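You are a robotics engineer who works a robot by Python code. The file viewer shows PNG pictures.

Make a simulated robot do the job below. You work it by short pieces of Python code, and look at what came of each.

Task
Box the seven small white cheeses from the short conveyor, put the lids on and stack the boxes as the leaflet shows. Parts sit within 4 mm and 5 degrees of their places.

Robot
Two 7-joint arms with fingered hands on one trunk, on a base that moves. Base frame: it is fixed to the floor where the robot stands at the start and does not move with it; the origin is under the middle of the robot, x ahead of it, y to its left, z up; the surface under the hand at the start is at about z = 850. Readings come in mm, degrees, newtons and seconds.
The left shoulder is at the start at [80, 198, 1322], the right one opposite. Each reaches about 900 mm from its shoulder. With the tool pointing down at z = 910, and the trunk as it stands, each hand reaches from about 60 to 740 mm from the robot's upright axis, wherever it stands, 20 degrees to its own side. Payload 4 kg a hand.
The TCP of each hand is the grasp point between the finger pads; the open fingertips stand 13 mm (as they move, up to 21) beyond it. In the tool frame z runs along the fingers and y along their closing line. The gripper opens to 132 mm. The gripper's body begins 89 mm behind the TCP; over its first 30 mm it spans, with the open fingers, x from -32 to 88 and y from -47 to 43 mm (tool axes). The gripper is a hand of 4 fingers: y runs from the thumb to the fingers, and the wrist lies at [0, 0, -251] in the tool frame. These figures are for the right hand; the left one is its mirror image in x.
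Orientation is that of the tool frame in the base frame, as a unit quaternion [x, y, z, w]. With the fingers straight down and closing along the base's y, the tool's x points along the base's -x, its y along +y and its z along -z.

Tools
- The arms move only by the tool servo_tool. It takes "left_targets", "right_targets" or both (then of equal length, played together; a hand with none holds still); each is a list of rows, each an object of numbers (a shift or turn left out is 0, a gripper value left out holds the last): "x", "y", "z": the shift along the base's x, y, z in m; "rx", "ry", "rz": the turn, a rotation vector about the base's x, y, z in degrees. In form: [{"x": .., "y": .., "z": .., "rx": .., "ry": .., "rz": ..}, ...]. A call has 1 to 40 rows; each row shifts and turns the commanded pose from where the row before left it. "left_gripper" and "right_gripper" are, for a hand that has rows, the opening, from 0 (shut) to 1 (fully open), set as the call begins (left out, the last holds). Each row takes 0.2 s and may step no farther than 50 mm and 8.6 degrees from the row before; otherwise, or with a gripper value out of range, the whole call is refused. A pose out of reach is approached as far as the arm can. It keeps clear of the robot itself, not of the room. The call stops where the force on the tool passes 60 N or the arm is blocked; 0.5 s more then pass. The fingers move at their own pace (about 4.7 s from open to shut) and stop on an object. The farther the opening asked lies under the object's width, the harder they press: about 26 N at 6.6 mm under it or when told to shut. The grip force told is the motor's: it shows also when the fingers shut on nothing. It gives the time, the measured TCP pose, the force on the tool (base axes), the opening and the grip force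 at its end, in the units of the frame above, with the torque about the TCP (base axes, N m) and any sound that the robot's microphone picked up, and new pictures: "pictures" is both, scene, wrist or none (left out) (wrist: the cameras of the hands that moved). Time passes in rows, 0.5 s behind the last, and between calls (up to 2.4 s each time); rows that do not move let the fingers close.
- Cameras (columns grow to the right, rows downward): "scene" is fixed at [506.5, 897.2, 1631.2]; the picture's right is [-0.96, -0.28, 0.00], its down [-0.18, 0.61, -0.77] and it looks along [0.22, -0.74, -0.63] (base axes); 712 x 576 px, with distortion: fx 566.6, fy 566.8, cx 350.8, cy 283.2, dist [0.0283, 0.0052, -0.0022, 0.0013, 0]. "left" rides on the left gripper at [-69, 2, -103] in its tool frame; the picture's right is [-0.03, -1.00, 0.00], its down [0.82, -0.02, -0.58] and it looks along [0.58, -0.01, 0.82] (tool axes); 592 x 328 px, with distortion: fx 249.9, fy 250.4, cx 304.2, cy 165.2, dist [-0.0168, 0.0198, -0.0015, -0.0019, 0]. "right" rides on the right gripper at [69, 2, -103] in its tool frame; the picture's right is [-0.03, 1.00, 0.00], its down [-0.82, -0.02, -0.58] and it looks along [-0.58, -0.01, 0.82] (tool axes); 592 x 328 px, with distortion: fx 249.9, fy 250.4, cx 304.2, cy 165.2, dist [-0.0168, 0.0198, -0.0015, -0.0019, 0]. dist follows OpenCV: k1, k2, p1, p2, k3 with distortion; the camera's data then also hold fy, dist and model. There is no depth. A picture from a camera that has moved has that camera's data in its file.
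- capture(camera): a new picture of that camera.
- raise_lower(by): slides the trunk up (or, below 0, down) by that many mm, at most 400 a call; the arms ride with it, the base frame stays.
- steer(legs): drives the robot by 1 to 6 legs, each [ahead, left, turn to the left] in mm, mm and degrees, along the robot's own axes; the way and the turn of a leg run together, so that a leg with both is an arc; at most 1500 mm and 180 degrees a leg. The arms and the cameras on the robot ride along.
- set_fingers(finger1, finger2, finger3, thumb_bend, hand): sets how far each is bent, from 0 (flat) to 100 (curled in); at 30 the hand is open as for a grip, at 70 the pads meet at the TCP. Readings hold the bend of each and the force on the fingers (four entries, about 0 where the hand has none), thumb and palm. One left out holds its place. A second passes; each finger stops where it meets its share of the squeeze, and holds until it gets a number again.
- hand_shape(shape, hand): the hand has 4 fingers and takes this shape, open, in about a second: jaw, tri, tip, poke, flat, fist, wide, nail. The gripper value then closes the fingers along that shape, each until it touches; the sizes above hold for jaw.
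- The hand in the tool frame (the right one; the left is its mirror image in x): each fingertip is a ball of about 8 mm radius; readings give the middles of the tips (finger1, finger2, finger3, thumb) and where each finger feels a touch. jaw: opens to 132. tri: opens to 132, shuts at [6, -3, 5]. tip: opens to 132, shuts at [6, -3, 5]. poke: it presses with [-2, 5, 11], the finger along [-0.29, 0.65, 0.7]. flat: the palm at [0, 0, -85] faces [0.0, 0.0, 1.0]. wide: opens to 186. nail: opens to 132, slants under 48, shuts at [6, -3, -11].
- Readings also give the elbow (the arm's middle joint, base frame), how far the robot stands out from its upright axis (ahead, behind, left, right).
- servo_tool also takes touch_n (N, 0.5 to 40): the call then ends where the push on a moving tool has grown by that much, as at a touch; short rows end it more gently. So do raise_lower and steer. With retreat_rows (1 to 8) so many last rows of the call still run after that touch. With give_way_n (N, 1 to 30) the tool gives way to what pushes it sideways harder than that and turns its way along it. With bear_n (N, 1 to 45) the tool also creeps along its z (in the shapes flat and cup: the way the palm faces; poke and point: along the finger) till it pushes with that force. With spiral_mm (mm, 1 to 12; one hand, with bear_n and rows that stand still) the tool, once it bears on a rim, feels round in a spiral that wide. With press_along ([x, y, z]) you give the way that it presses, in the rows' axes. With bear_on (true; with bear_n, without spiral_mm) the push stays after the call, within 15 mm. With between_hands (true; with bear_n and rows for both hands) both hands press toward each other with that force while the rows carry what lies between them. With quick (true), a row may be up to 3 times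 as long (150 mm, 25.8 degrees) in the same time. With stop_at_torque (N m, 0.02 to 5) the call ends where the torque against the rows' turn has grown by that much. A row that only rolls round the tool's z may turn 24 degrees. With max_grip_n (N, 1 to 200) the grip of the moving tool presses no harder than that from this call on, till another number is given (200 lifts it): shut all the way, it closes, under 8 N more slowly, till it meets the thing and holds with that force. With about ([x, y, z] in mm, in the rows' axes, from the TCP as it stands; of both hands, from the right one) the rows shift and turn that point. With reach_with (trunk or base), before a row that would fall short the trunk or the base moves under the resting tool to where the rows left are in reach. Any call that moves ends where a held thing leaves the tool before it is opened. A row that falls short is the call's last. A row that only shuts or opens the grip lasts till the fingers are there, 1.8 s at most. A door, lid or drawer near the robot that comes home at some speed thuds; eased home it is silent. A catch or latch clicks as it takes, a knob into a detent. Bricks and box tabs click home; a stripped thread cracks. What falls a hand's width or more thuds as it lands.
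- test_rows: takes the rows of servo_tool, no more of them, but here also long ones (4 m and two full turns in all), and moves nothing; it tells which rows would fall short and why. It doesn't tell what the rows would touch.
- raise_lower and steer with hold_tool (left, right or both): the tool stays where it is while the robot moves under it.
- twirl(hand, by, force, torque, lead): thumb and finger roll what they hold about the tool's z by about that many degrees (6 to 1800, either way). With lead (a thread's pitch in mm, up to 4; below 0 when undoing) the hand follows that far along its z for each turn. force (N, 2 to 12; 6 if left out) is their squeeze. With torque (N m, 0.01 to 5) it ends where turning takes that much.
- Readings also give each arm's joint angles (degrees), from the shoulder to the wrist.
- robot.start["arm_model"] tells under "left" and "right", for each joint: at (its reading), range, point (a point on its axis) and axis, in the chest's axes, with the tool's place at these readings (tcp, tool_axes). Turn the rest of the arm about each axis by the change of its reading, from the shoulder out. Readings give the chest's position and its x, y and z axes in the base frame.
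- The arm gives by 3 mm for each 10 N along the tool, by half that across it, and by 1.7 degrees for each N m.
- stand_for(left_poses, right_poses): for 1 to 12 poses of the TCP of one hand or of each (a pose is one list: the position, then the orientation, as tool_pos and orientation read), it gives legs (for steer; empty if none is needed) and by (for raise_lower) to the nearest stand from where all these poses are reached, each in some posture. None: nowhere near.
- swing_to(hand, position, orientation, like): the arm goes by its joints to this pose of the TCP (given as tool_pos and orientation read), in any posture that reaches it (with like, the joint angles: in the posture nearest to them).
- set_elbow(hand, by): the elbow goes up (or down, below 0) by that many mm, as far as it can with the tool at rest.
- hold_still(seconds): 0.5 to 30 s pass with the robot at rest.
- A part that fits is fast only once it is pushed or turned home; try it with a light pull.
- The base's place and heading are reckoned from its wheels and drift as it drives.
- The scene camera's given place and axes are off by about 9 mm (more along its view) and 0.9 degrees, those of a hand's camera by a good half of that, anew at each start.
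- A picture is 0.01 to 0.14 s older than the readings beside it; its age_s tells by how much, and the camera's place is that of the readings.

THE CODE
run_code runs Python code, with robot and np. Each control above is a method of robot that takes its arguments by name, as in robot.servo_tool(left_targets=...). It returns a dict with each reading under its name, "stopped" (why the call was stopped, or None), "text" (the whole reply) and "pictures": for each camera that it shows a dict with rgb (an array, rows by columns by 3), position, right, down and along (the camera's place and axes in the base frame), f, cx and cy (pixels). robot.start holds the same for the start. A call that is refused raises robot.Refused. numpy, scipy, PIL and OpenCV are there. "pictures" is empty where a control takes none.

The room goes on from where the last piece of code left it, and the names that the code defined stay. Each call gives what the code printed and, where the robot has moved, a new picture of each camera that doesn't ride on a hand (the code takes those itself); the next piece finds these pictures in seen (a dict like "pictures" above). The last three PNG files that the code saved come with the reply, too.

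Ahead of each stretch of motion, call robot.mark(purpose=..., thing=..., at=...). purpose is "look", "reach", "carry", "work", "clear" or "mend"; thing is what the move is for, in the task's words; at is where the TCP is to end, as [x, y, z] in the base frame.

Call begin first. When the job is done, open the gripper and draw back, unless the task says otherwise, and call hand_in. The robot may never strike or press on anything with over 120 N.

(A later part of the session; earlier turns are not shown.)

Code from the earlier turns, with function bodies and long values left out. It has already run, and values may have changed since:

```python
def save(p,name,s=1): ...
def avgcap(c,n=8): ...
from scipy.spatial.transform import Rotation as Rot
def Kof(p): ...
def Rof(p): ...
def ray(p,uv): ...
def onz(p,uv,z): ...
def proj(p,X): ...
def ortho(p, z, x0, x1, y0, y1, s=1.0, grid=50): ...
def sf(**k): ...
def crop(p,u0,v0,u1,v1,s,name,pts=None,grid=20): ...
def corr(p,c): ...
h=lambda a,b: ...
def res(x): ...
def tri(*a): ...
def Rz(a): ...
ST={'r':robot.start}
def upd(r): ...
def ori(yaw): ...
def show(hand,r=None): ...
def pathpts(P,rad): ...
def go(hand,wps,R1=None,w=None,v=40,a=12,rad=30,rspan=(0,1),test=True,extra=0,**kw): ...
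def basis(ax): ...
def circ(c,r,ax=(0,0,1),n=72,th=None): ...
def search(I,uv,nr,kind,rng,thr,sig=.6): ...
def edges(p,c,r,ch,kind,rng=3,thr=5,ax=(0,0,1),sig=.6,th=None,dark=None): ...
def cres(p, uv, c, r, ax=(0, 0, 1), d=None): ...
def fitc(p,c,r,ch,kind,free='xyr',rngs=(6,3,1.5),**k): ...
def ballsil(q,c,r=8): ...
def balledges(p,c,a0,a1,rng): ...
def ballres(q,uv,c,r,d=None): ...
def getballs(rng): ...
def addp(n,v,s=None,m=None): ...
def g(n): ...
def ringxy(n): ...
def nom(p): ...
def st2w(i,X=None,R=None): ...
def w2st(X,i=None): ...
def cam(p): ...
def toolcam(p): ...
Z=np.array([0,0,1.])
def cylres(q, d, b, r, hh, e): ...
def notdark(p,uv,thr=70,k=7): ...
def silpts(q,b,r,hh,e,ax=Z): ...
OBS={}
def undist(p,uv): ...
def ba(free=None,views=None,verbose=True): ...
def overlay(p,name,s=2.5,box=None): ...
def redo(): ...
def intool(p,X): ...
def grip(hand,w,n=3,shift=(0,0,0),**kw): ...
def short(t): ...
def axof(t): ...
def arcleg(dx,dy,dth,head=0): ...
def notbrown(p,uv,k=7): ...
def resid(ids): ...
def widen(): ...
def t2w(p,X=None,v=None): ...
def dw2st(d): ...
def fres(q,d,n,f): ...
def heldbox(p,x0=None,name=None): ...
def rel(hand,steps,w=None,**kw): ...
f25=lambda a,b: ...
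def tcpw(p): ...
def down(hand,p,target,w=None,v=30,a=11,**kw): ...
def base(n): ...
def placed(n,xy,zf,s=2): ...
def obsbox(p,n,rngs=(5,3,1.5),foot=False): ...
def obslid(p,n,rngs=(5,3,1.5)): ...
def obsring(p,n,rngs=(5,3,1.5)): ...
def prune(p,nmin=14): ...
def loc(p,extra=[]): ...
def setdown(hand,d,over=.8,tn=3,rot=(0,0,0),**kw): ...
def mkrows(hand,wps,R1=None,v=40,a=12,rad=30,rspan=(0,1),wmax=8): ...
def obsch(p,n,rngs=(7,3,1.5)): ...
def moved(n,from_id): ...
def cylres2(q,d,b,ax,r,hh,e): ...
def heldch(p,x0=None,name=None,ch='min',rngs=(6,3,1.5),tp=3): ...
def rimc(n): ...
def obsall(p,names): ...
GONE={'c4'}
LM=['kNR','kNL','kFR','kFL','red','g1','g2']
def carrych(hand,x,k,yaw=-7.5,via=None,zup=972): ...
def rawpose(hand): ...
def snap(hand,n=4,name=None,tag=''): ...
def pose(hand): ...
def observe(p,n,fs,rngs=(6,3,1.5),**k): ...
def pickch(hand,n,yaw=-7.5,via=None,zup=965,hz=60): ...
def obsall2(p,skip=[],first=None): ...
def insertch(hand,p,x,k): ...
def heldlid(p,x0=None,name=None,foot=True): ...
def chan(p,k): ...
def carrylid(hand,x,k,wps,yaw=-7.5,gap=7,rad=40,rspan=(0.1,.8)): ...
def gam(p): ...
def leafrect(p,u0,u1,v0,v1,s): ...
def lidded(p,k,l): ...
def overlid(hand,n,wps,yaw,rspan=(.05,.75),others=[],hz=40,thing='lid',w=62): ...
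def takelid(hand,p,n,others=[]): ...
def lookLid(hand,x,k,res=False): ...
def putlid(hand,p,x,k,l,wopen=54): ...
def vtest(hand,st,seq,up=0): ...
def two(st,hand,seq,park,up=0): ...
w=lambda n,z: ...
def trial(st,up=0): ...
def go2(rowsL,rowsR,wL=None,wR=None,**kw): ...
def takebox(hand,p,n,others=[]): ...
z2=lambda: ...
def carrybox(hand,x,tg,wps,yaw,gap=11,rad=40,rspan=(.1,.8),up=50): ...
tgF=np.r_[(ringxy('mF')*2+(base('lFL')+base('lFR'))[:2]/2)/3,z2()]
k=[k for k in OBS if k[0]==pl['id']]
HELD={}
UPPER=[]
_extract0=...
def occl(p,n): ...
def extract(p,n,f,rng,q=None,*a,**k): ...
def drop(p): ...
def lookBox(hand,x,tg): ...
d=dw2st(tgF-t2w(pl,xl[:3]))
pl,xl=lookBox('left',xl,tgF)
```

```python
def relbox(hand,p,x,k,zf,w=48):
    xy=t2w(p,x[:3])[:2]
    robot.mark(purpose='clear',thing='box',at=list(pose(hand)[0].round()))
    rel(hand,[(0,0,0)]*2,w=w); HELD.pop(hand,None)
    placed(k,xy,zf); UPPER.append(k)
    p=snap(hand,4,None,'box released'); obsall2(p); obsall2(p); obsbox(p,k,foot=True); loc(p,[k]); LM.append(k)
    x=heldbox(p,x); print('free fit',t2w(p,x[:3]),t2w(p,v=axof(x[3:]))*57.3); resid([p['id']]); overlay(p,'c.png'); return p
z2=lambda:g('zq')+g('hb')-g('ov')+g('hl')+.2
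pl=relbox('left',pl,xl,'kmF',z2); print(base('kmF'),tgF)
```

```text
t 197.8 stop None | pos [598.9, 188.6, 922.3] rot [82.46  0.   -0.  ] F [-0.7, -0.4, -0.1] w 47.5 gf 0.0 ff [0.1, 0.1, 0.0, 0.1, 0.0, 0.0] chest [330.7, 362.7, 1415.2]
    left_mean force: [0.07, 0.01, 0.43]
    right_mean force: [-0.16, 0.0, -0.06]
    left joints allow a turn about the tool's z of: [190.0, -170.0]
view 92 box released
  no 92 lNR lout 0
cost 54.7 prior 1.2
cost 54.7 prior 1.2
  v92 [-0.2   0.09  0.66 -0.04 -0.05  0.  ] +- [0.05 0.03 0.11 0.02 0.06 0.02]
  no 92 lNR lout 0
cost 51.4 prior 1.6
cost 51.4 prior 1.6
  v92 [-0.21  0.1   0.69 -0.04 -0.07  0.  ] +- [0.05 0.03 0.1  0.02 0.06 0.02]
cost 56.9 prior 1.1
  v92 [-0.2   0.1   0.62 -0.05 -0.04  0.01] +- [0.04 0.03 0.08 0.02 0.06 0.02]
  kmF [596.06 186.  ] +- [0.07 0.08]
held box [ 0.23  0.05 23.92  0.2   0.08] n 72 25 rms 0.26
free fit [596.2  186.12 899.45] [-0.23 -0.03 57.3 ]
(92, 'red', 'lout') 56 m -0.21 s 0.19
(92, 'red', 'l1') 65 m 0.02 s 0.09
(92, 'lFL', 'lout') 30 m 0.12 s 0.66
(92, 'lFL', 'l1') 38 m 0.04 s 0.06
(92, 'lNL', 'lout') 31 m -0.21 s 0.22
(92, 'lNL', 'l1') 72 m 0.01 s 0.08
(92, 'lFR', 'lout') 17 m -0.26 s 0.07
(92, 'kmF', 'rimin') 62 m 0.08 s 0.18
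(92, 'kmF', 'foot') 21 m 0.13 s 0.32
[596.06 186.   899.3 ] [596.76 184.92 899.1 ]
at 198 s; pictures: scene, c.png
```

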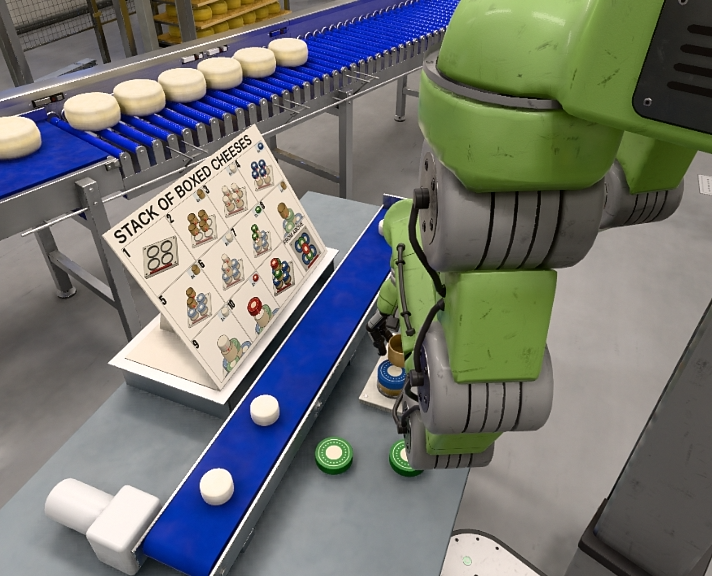

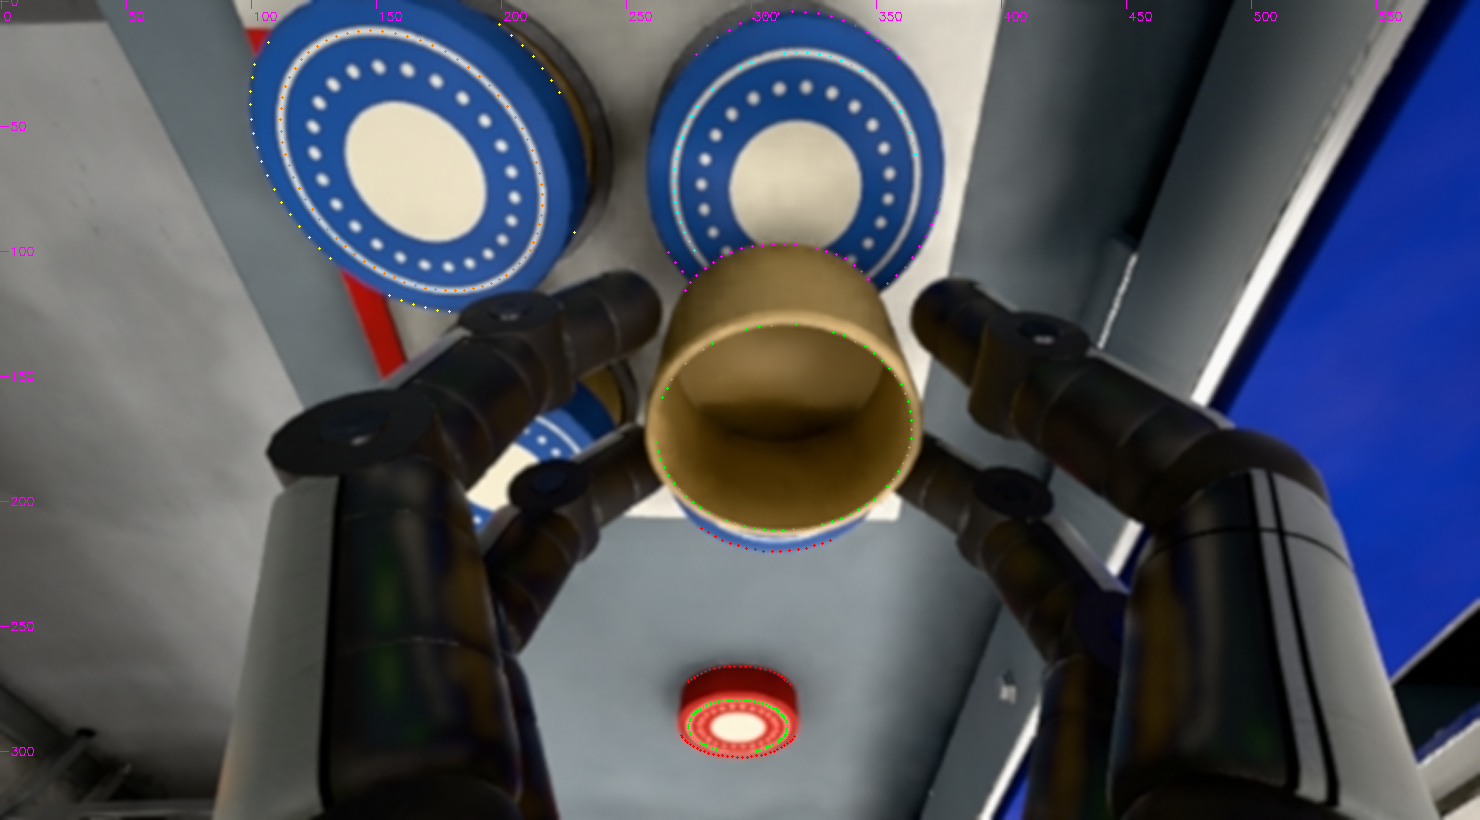

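```python
def overch(hand,n,wps,yaw,hz=58,rspan=(.1,.8),rad=30):
    b=w2st(base(n)); robot.mark(purpose='reach',thing='cheese',at=list((b+Z*24).round()))
    go(hand,wps+[b+Z*hz],ori(yaw),w=48,rad=rad,v=45,a=(11,7),rspan=rspan)
    return lookCh(hand,n)
def lookCh(hand,n):
    p=snap(hand,4,None,'over '+n); obsch(p,n,(9,4,1.5)); obsall(p,[c for c in['c1','c6','c7'] if c not in GONE and c!=n]); loc(p); print('over',base(n)-tcpw(p)); overlay(p,'a.png'); return p
p0,_=pose('left'); b=w2st(base('c6'))
pl=overch('left','c6',[[p0[0],p0[1],992],b+Z*85],82.5)
pr=snap('right',4,None,'over B2'); obsbox(pr,'B2',(8,4,3,1.5),foot=True); obsall(pr,['B3','red']); loc(pr); d=base('B2')-tcpw(pr); print(d)
assert np.hypot(*d[:2])<4
xr=takebox('right',pr,'B2',['B3'])
```

```text
t 200.8 stop None | pos [780.2, 383.8, 969.9] rot [82.46  0.16  0.01] F [0.2, -0.7, 0.5] w 47.8 gf 0.1 ff [0.0, 0.1, 0.1, 0.1, 0.0, 0.0] chest [333.5, 364.1, 1419.3]
    left joints allow a turn about the tool's z of: [140.0, -230.0]
view 93 over c6
cost 22.1 prior 1.3
  v93 [-0.39  0.39  1.    0.    0.   -0.  ] +- [0.13 0.24 0.44 0.08 0.08 0.08]
over [  0.4   -0.52 -59.78]
view 94 over B2
cost 29.0 prior 1.5
  v94 [ 0.48  0.62  0.42  0.05 -0.04 -0.03] +- [0.08 0.06 0.13 0.04 0.07 0.03]
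[  0.41   0.16 -64.88]
t 202.6 stop None | pos [526.4, -240.8, 876.5] rot [-7.57 -0.01  0.11] F [-0.4, -0.6, -0.6] w 54.2 gf 0.1 ff [0.0, 0.0, 0.0, 0.1, 0.1, 0.1] chest [332.9, 363.5, 1412.8]
    right joints allow a turn about the tool's z of: [180.0, -170.0]
view 95 around B2
cost 33.0 prior 4.3
  v95 [ 0.42  0.9   0.02 -0.08 -0.1  -0.07] +- [0.08 0.04 0.12 0.07 0.07 0.05]
corr [ 0.81 -0.17 -1.35]
t 203.9 stop None | pos [528.1, -239.0, 875.7] rot [-7.57 -0.02  0.23] F [-0.1, -0.5, -0.1] w 34.9 gf 3.9 ff [3.0, 3.1, 2.8, 0.0, 3.3, 0.0] chest [332.9, 363.4, 1412.7]
    left_mean force: [0.11, -0.04, 0.1]
    right_mean force: [-0.02, -0.24, 0.1]
    right_touch: [[15.0, 21.8, 5.4], [-15.3, 22.9, 4.5], [-15.2, -19.5, 4.8], [14.9, -18.5, 5.8]]
    right joints allow a turn about the tool's z of: [180.0, -170.0]
   tips [[18.6, 27.1, 4.7], [-17.6, 28.0, 5.7], [-17.7, -27.0, 4.8], [18.3, -24.3, 5.0]]
view 96 B2 held
held box [-0.88  1.05 25.07  0.46  0.09] n 72 26 rms 0.13
at 204 s; pictures: scene, a.png, c.png, b.png
```

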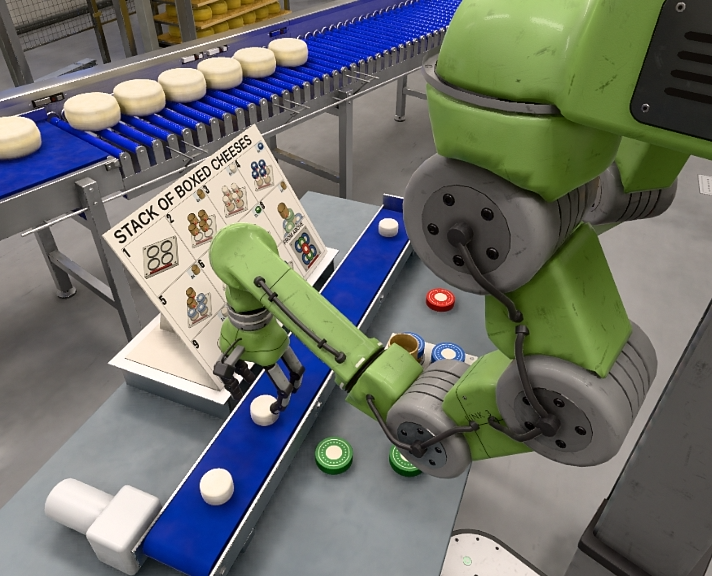

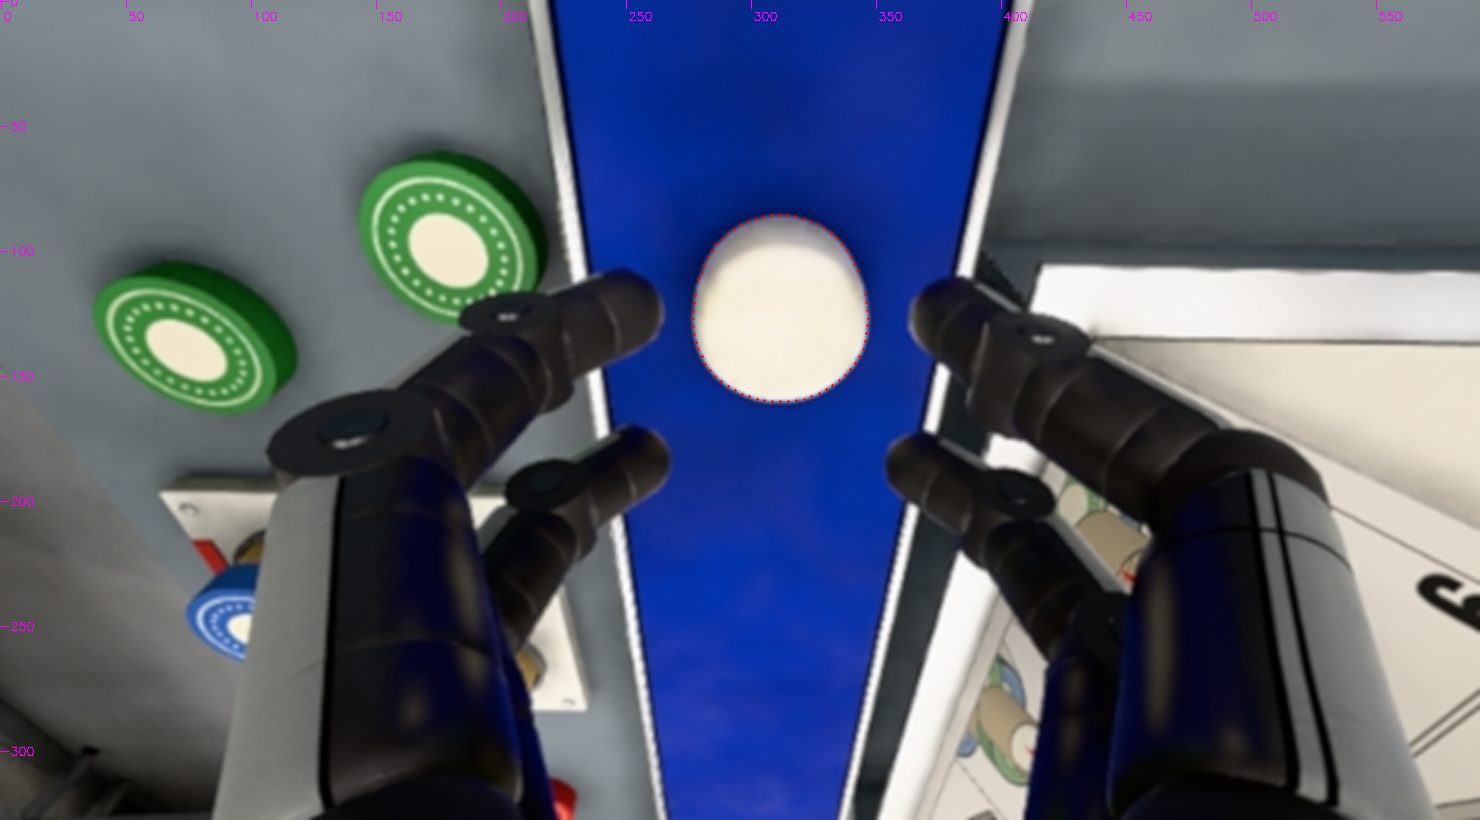

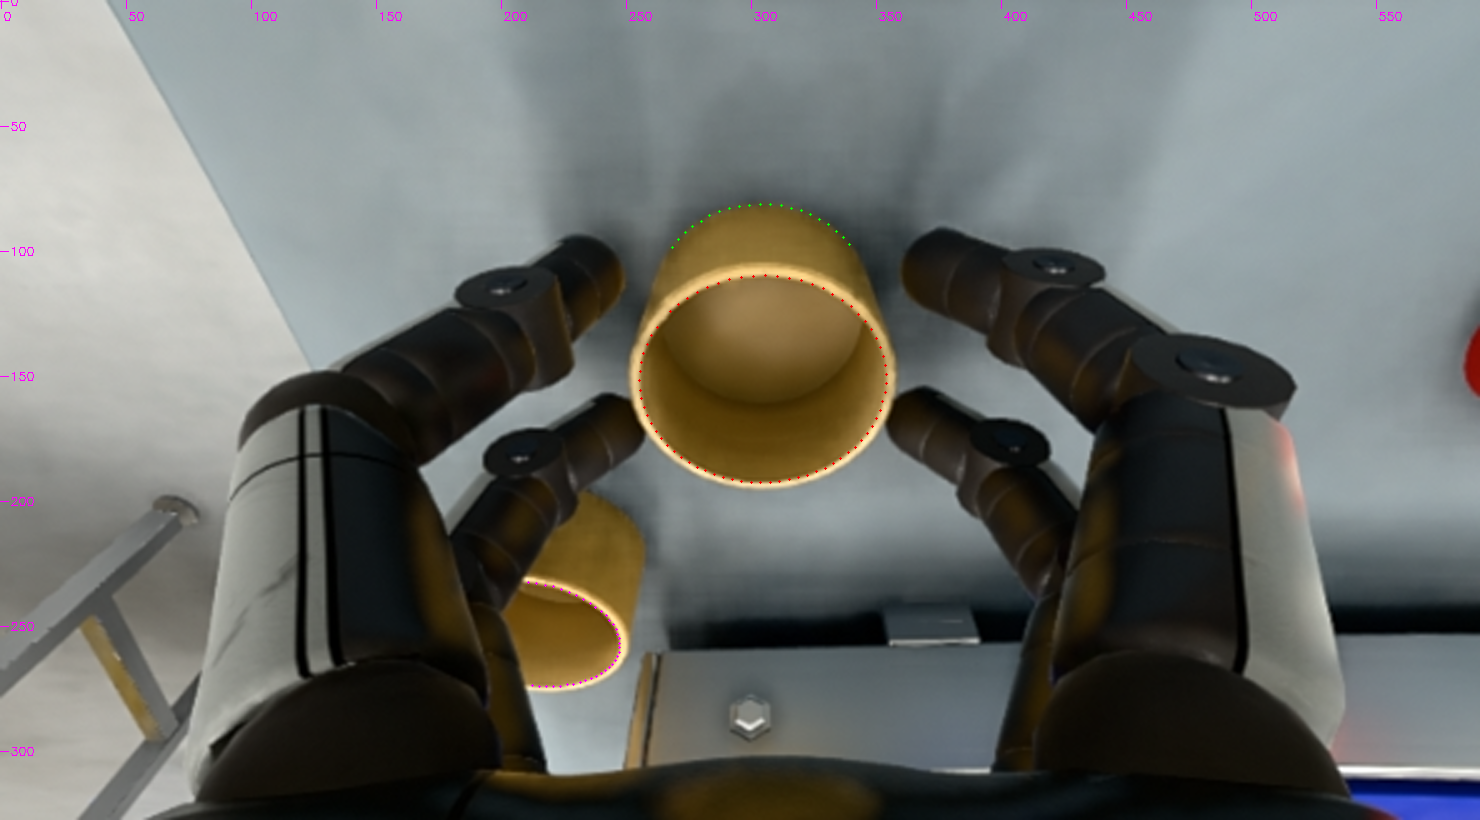

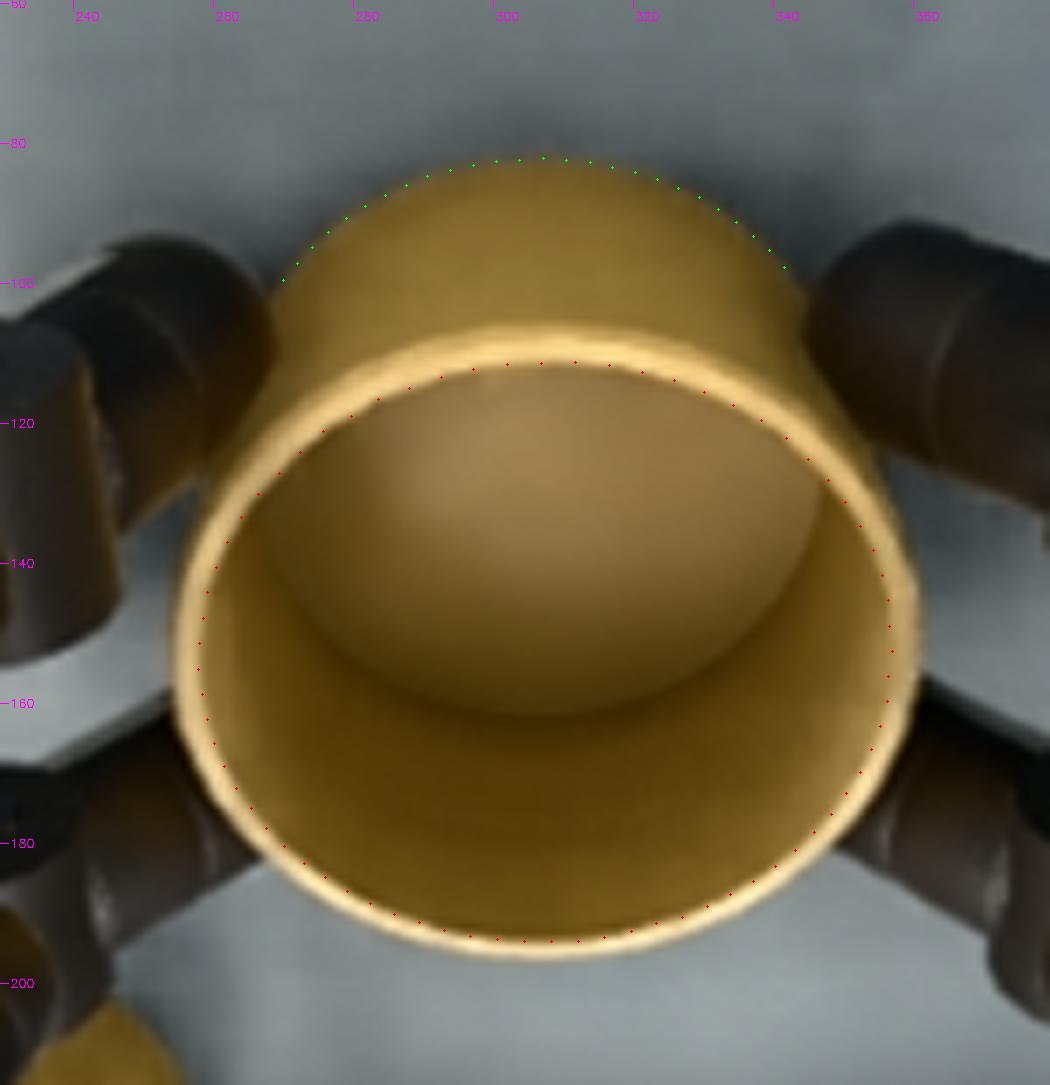

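```python
r=ST['r']; print([k for k in r if k!='text'])
print(r['left_elbow'],r['right_elbow'])
am=robot.start['arm_model']; print(type(am['left']), am['left'] if not isinstance(am['left'],dict) else {k:(v if k!='joints' else v[:2]) for k,v in am['left'].items()})
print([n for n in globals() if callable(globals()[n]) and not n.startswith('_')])
```

```text
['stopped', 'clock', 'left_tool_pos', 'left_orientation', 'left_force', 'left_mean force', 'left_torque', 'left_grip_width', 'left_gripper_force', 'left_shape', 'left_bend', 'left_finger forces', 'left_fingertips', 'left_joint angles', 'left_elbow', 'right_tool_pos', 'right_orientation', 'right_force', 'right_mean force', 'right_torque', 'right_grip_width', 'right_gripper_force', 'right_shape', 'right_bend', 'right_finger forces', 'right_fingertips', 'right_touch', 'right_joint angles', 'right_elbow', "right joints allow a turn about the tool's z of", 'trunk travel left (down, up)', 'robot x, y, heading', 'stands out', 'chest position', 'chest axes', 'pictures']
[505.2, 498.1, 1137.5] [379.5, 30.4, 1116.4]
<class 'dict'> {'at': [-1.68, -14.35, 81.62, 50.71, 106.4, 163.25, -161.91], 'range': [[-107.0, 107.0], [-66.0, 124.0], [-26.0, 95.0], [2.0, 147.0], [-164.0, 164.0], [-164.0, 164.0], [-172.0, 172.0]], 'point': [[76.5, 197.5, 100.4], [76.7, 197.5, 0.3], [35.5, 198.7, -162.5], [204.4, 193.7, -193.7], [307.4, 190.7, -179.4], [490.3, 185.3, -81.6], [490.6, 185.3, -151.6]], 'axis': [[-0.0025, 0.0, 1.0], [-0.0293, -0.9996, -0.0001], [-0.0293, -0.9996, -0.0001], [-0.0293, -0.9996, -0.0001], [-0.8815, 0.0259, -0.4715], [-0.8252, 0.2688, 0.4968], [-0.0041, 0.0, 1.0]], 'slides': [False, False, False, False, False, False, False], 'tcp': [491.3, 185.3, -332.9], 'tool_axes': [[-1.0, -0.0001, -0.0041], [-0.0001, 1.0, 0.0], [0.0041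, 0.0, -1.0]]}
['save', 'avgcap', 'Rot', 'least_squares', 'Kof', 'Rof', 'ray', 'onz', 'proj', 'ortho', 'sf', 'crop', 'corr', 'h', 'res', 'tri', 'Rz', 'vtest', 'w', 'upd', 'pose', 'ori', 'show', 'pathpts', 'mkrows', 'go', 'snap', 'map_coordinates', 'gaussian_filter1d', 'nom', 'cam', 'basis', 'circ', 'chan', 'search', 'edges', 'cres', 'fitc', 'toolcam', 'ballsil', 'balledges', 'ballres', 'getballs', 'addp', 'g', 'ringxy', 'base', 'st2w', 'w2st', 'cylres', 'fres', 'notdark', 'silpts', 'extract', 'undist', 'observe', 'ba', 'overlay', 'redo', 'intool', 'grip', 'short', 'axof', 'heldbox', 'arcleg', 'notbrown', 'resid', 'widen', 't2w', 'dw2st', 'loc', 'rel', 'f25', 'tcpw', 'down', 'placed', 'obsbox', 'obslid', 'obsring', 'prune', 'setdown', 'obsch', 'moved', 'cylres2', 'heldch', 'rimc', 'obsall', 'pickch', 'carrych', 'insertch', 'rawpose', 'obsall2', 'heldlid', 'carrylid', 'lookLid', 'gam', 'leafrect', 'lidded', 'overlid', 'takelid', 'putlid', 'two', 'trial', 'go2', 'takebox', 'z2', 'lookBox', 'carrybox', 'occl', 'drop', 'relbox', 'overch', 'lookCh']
at 204 s; pictures: none, as the robot has not moved
```

```python
def jpts(hand):
    r=ST['r']; m=am[hand]; P=np.array(m['point']+[m['tcp']],float); A=np.array(m['axis'],float); dq=np.radians(np.array(r[hand+'_joint angles'])-m['at'])
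    for i in range(7):
        R=Rot.from_rotvec(A[i]/np.linalg.norm(A[i])*dq[i]); P[i+1:]=R.apply(P[i+1:]-P[i])+P[i]
        if i<6: A[i+1:]=R.apply(A[i+1:])
    C=np.array(r['chest axes']); return P@C+r['chest position']
print(jpts('left').round(), pose('left')[0]); print(jpts('right').round(), pose('right')[0])
print(ST['r']['left_joint angles'],ST['r']['right_joint angles'],ST['r']['trunk travel left (down, up)'])
tgN=np.r_[(ringxy('mN')*2+(base('lNL')+base('lNR'))[:2]/2)/3,z2()]
T=w2st(tgN)+Z*36; p0,_=pose('right')
print(robot.test_rows(right_targets=mkrows('right',[[p0[0],p0[1],960],T+Z*45,T],ori(-7.5),45,(11,6),40))['text'])
```

```text
[[ 491.  505. 1513.]
 [ 491.  505. 1413.]
 [ 404.  541. 1274.]
 [ 505.  499. 1141.]
 [ 601.  458. 1145.]
 [ 779.  384. 1222.]
 [ 779.  384. 1152.]
 [ 779.  384.  971.]] [781.1 382.7 971.4]
[[ 311.  152. 1513.]
 [ 312.  153. 1413.]
 [ 327.  125. 1248.]
 [ 379.   29. 1115.]
 [ 428.  -60. 1095.]
 [ 526. -240. 1128.]
 [ 526. -240. 1058.]
 [ 527. -240.  877.]] [ 528.13 -239.23  876.46]
[4.3, -34.0, 61.4, 84.6, 121.2, 146.3, -43.5] [34.4, 10.9, 16.1, 72.2, 137.5, 123.0, -6.4] [-822.0, 18.0]
every row is in reach
right fingertips at the last pose, as now bent (base frame): [[512.0, 226.0, 929.0], [547.0, 221.0, 929.0], [540.0, 168.0, 929.0], [504.0, 175.0, 929.0]]
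at 204 s; pictures: scene
```

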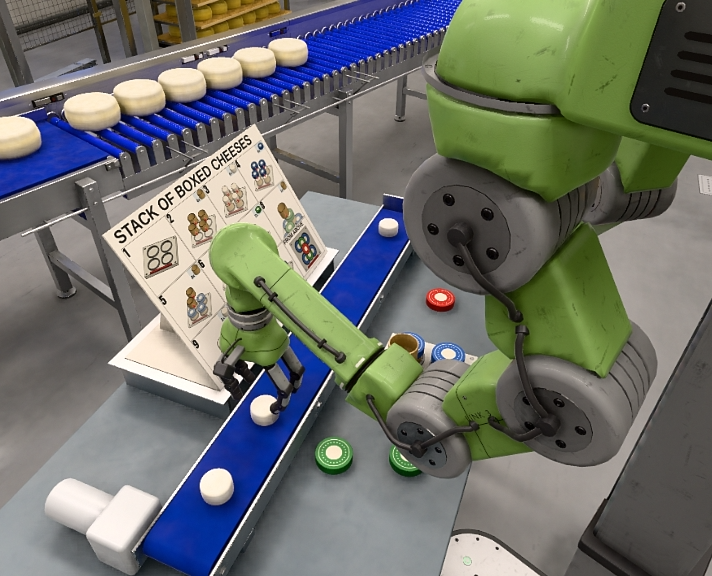

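```python
p0,_=pose('right')
pr,xr=carrybox('right',xr,tgN,[[p0[0],p0[1],955]],-7.5,rad=40,up=45)
resid([pr['id']]); print(jpts('right').round())
```

```text
t 208.6 stop None | pos [524.9, 197.0, 934.1] rot [-7.57  0.24 -0.1 ] F [0.3, -0.6, -0.4] w 34.2 gf 4.1 ff [3.6, 3.7, 3.4, 0.0, 4.6, 0.0] chest [331.8, 366.0, 1413.9]
    left_mean force: [0.07, 0.08, 0.28]
    right_mean force: [0.01, 0.05, 0.04]
    right_touch: [[15.4, 21.4, 5.5], [-15.3, 21.8, 4.9], [-14.8, -20.6, 4.8], [14.7, -19.6, 5.3]]
    right joints allow a turn about the tool's z of: [130.0, -240.0]
view 97 box low
held box [-1.03  0.55 24.83 -0.27 -0.13] n 72 26 rms 0.15
cost 42.4 prior 1.3
cost 42.4 prior 1.3
  v97 [ 0.27 -0.69  0.    0.01  0.06  0.03] +- [0.04 0.05 0.06 0.02 0.04 0.01]
to go [ -0.26   0.47 -10.49] [ 0.07 -0.04 57.3 ]
(97, 'red', 'lout') 56 m -0.06 s 0.08
(97, 'red', 'l1') 72 m -0.02 s 0.05
(97, 'g1', 'lout') 41 m -0.08 s 0.16
(97, 'g1', 'l1') 72 m -0.01 s 0.05
(97, 'g2', 'lout') 21 m 0.03 s 0.15
(97, 'g2', 'l1') 42 m 0.02 s 0.06
(97, 'lFR', 'lout') 14 m -0.02 s 0.09
(97, 'lFR', 'l1') 17 m 0.07 s 0.09
(97, 'lNR', 'lout') 19 m -0.09 s 0.19
(97, 'lNR', 'l1') 23 m -0.02 s 0.04
(97, 'lFL', 'l1') 14 m 0.03 s 0.08
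(97, 'lNL', 'lout') 16 m -0.11 s 0.33
(97, 'lNL', 'l1') 26 m -0.01 s 0.05
(97, 'kmF', 'rimin') 71 m -0.17 s 0.31
[[ 310.  155. 1514.]
 [ 310.  155. 1414.]
 [ 233.  139. 1266.]
 [ 237.  139. 1094.]
 [ 339.  161. 1101.]
 [ 524.  199. 1187.]
 [ 524.  199. 1117.]
 [ 523.  198.  935.]]
at 209 s; pictures: scene, b.png, a.png
```

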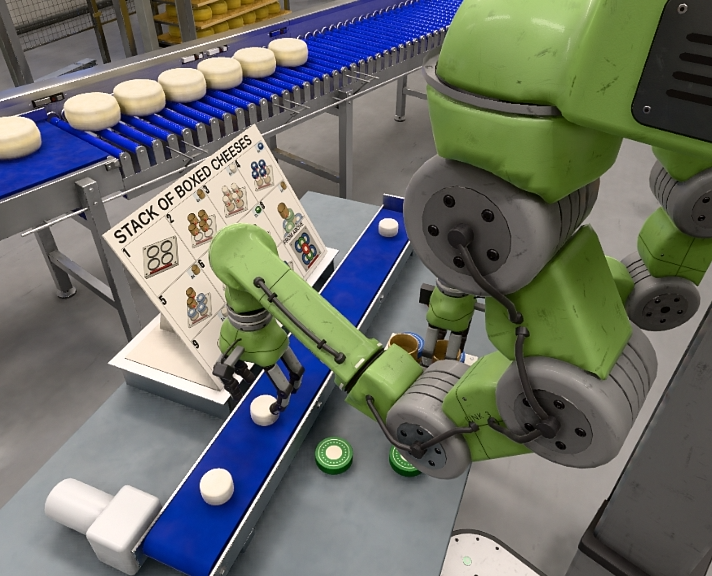

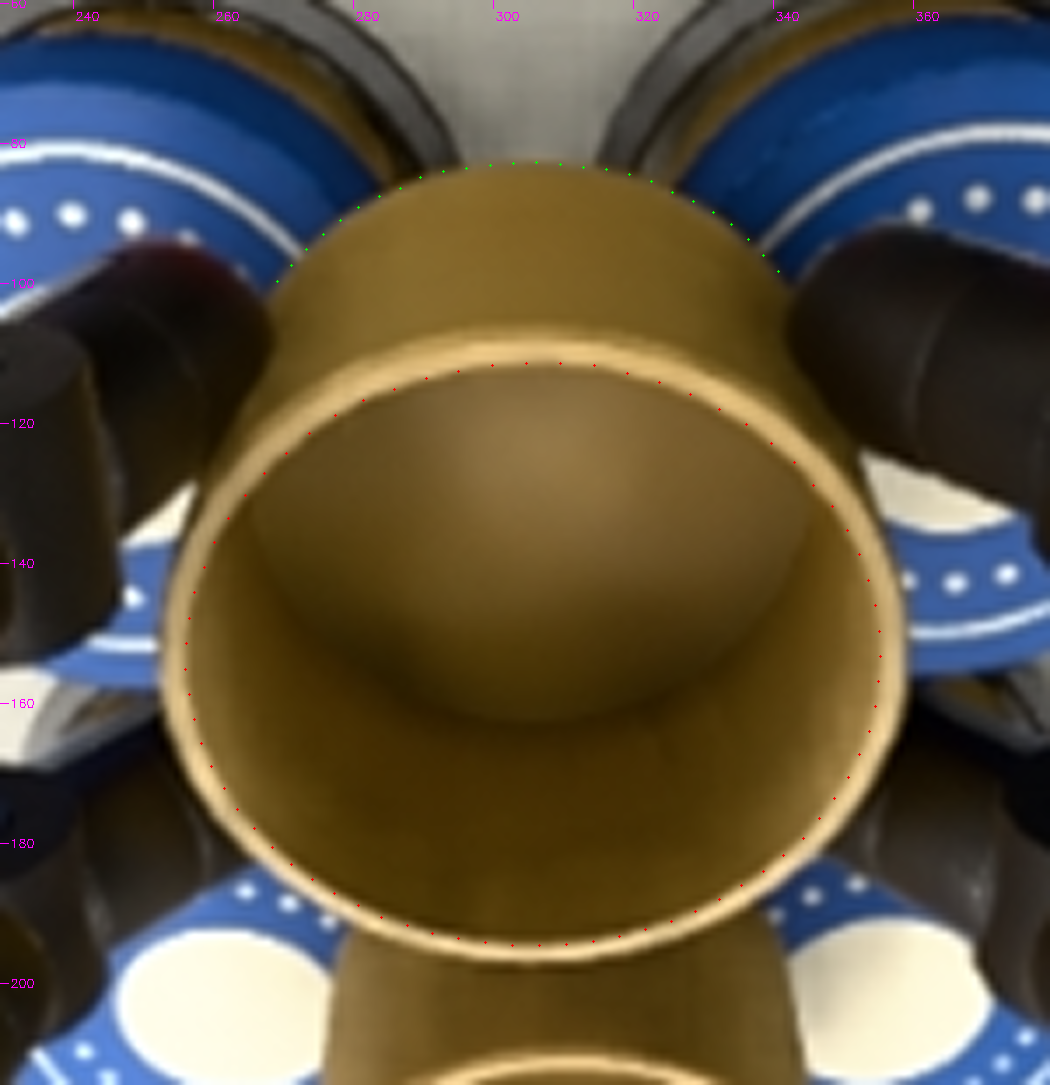

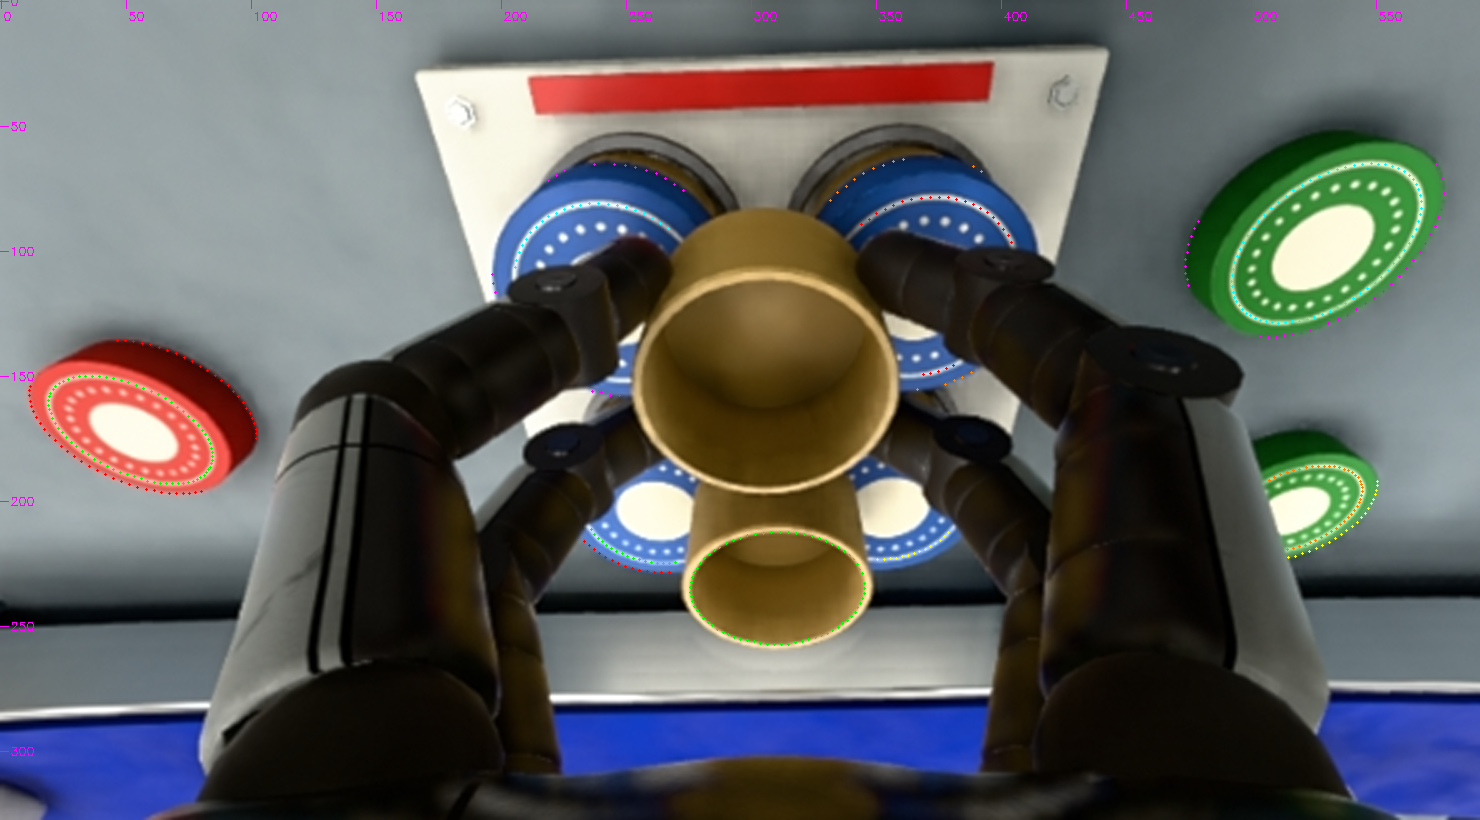

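```python
d=dw2st(tgN-t2w(pr,xr[:3]))
setdown('right',d*[.6,.6,1],over=1.0,tn=2.5)
pr,xr=lookBox('right',xr,tgN); e=tgN-t2w(pr,xr[:3])
assert np.hypot(*e[:2])<1.8 and e[2]>-1.2
pr=relbox('right',pr,xr,'kmN',z2); print(base('kmN'),tgN)
```

```text
t 209.6 stop None | pos [524.1, 194.7, 923.5] rot [-7.68  0.13 -0.22] F [-1.1, 0.4, 0.4] w 36.0 gf 3.5 ff [3.7, 3.4, 3.9, 0.0, 3.9, 0.0] chest [331.7, 365.9, 1413.9]
    right_touch: [[15.1, 20.3, 4.6], [-14.9, 21.9, 5.5], [-15.4, -20.9, 4.8], [15.5, -20.3, 5.8]]
    right joints allow a turn about the tool's z of: [120.0, -240.0]
view 98 box low
held box [-0.69  0.69 24.57  0.46  0.73] n 72 26 rms 0.16
  no 98 lNL lout 11
cost 46.7 prior 4.0
cost 46.7 prior 4.0
  v98 [ 0.08 -0.43  0.24  0.04  0.02 -0.15] +- [0.04 0.06 0.05 0.02 0.04 0.02]
to go [ 0.88  1.62 -0.71] [ 1.03  0.55 57.29]
Traceback (most recent call last):
  File "code94", line 4, in <module>
    assert np.hypot(*e[:2])<1.8 and e[2]>-1.2
           ^^^^^^^^^^^^^^^^^^^^^^^^^^^^^^^^^^
AssertionError
at 210 s; pictures: scene, b.png, a.png
```

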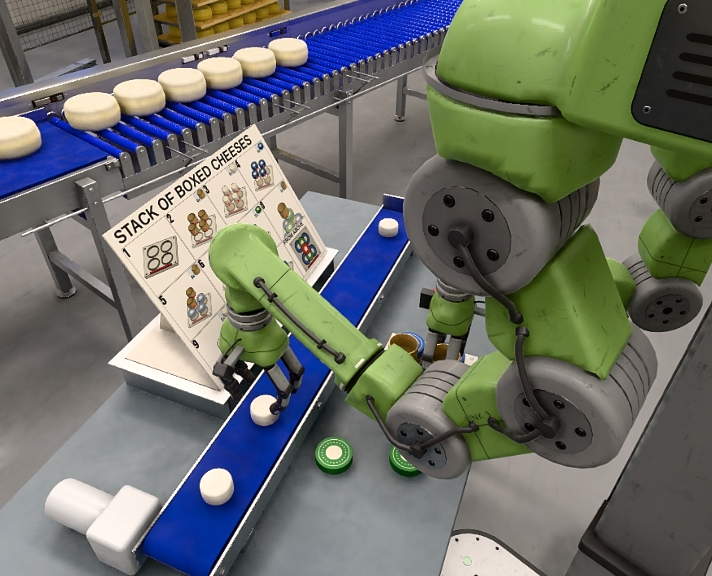

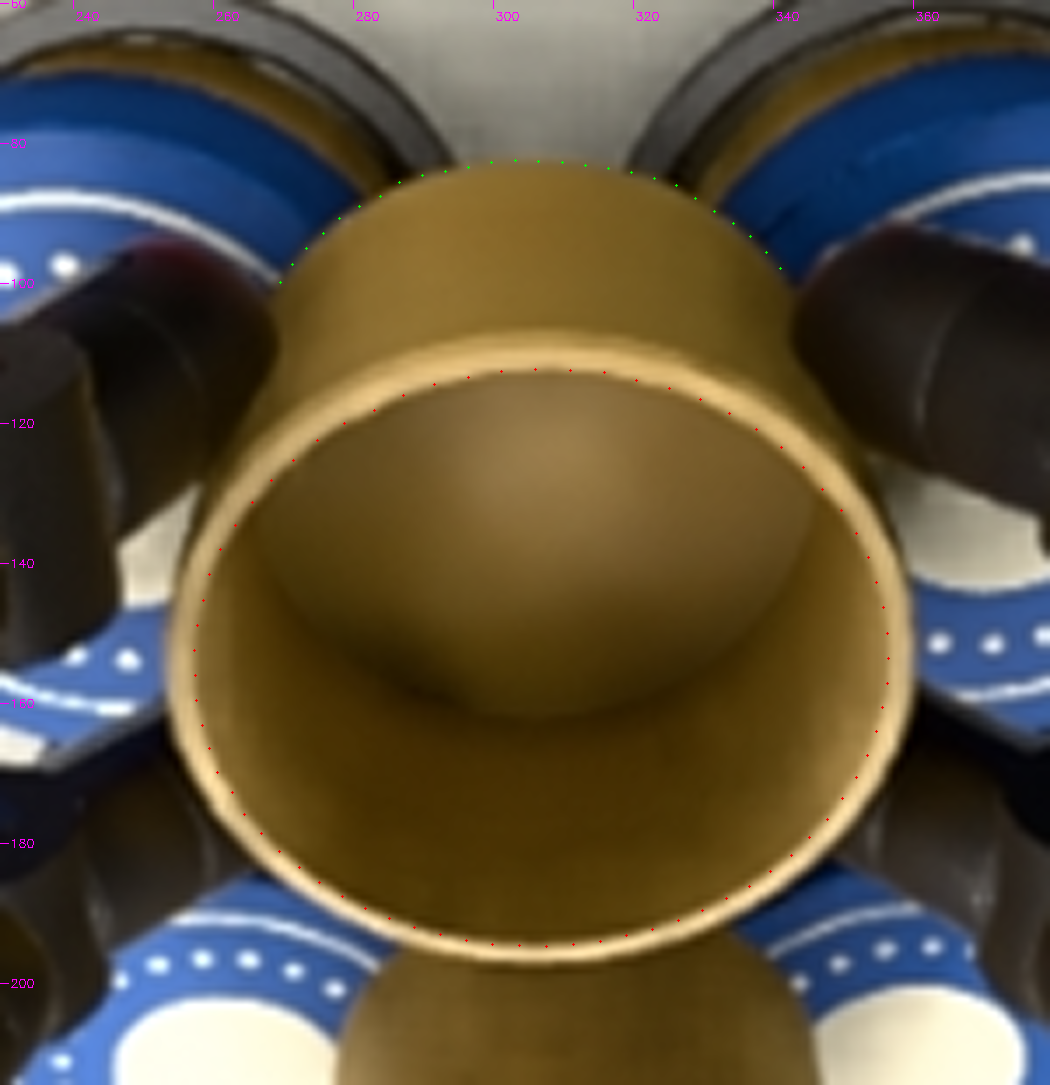

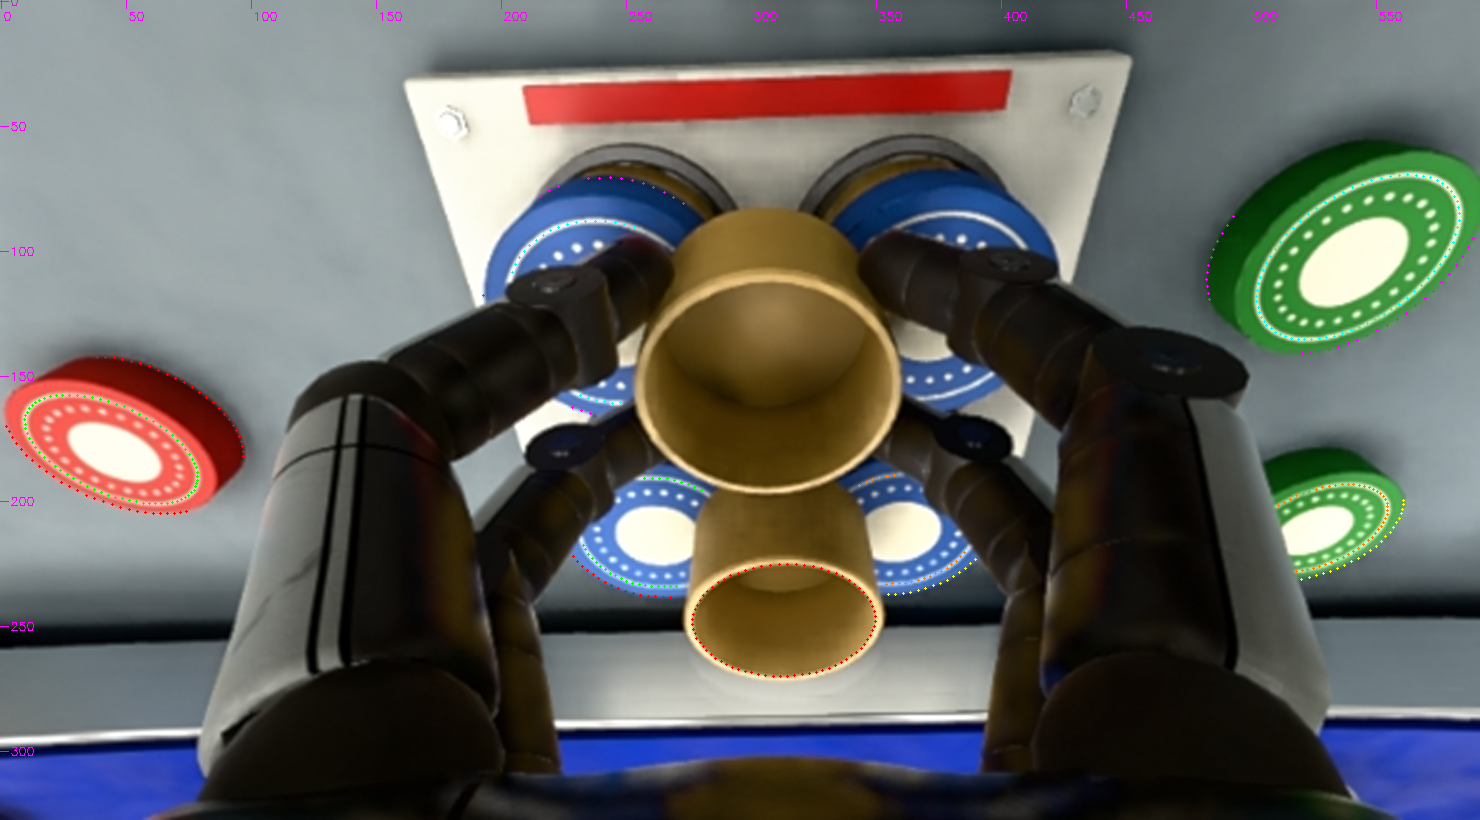

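```python
rel('right',[(.6,1.3,.5),(0,0,-.6)])
pr,xr=lookBox('right',xr,tgN); e=tgN-t2w(pr,xr[:3])
```

```text
t 210.3 stop None | pos [525.4, 197.4, 922.9] rot [-7.68  0.14 -0.34] F [0.4, -0.2, 3.9] w 34.1 gf 3.2 ff [2.6, 3.2, 2.8, 0.0, 3.8, 0.0] chest [331.8, 366.0, 1413.9]
    right_touch: [[14.3, 21.0, 4.7], [-15.3, 21.9, 4.5], [-15.1, -21.2, 4.5], [15.2, -20.0, 6.0]]
    right joints allow a turn about the tool's z of: [120.0, -240.0]
view 99 box low
held box [-0.93  0.74 24.59 -0.28 -0.06] n 72 26 rms 0.16
cost 58.3 prior 5.7
cost 58.3 prior 5.7
  v99 [ 0.11 -0.65  0.59  0.16  0.06 -0.06] +- [0.04 0.05 0.05 0.01 0.03 0.02]
to go [-0.24  0.1  -0.2 ] [ 0.09 -0.04 57.3 ]
at 210 s; pictures: scene, b.png, a.png
```

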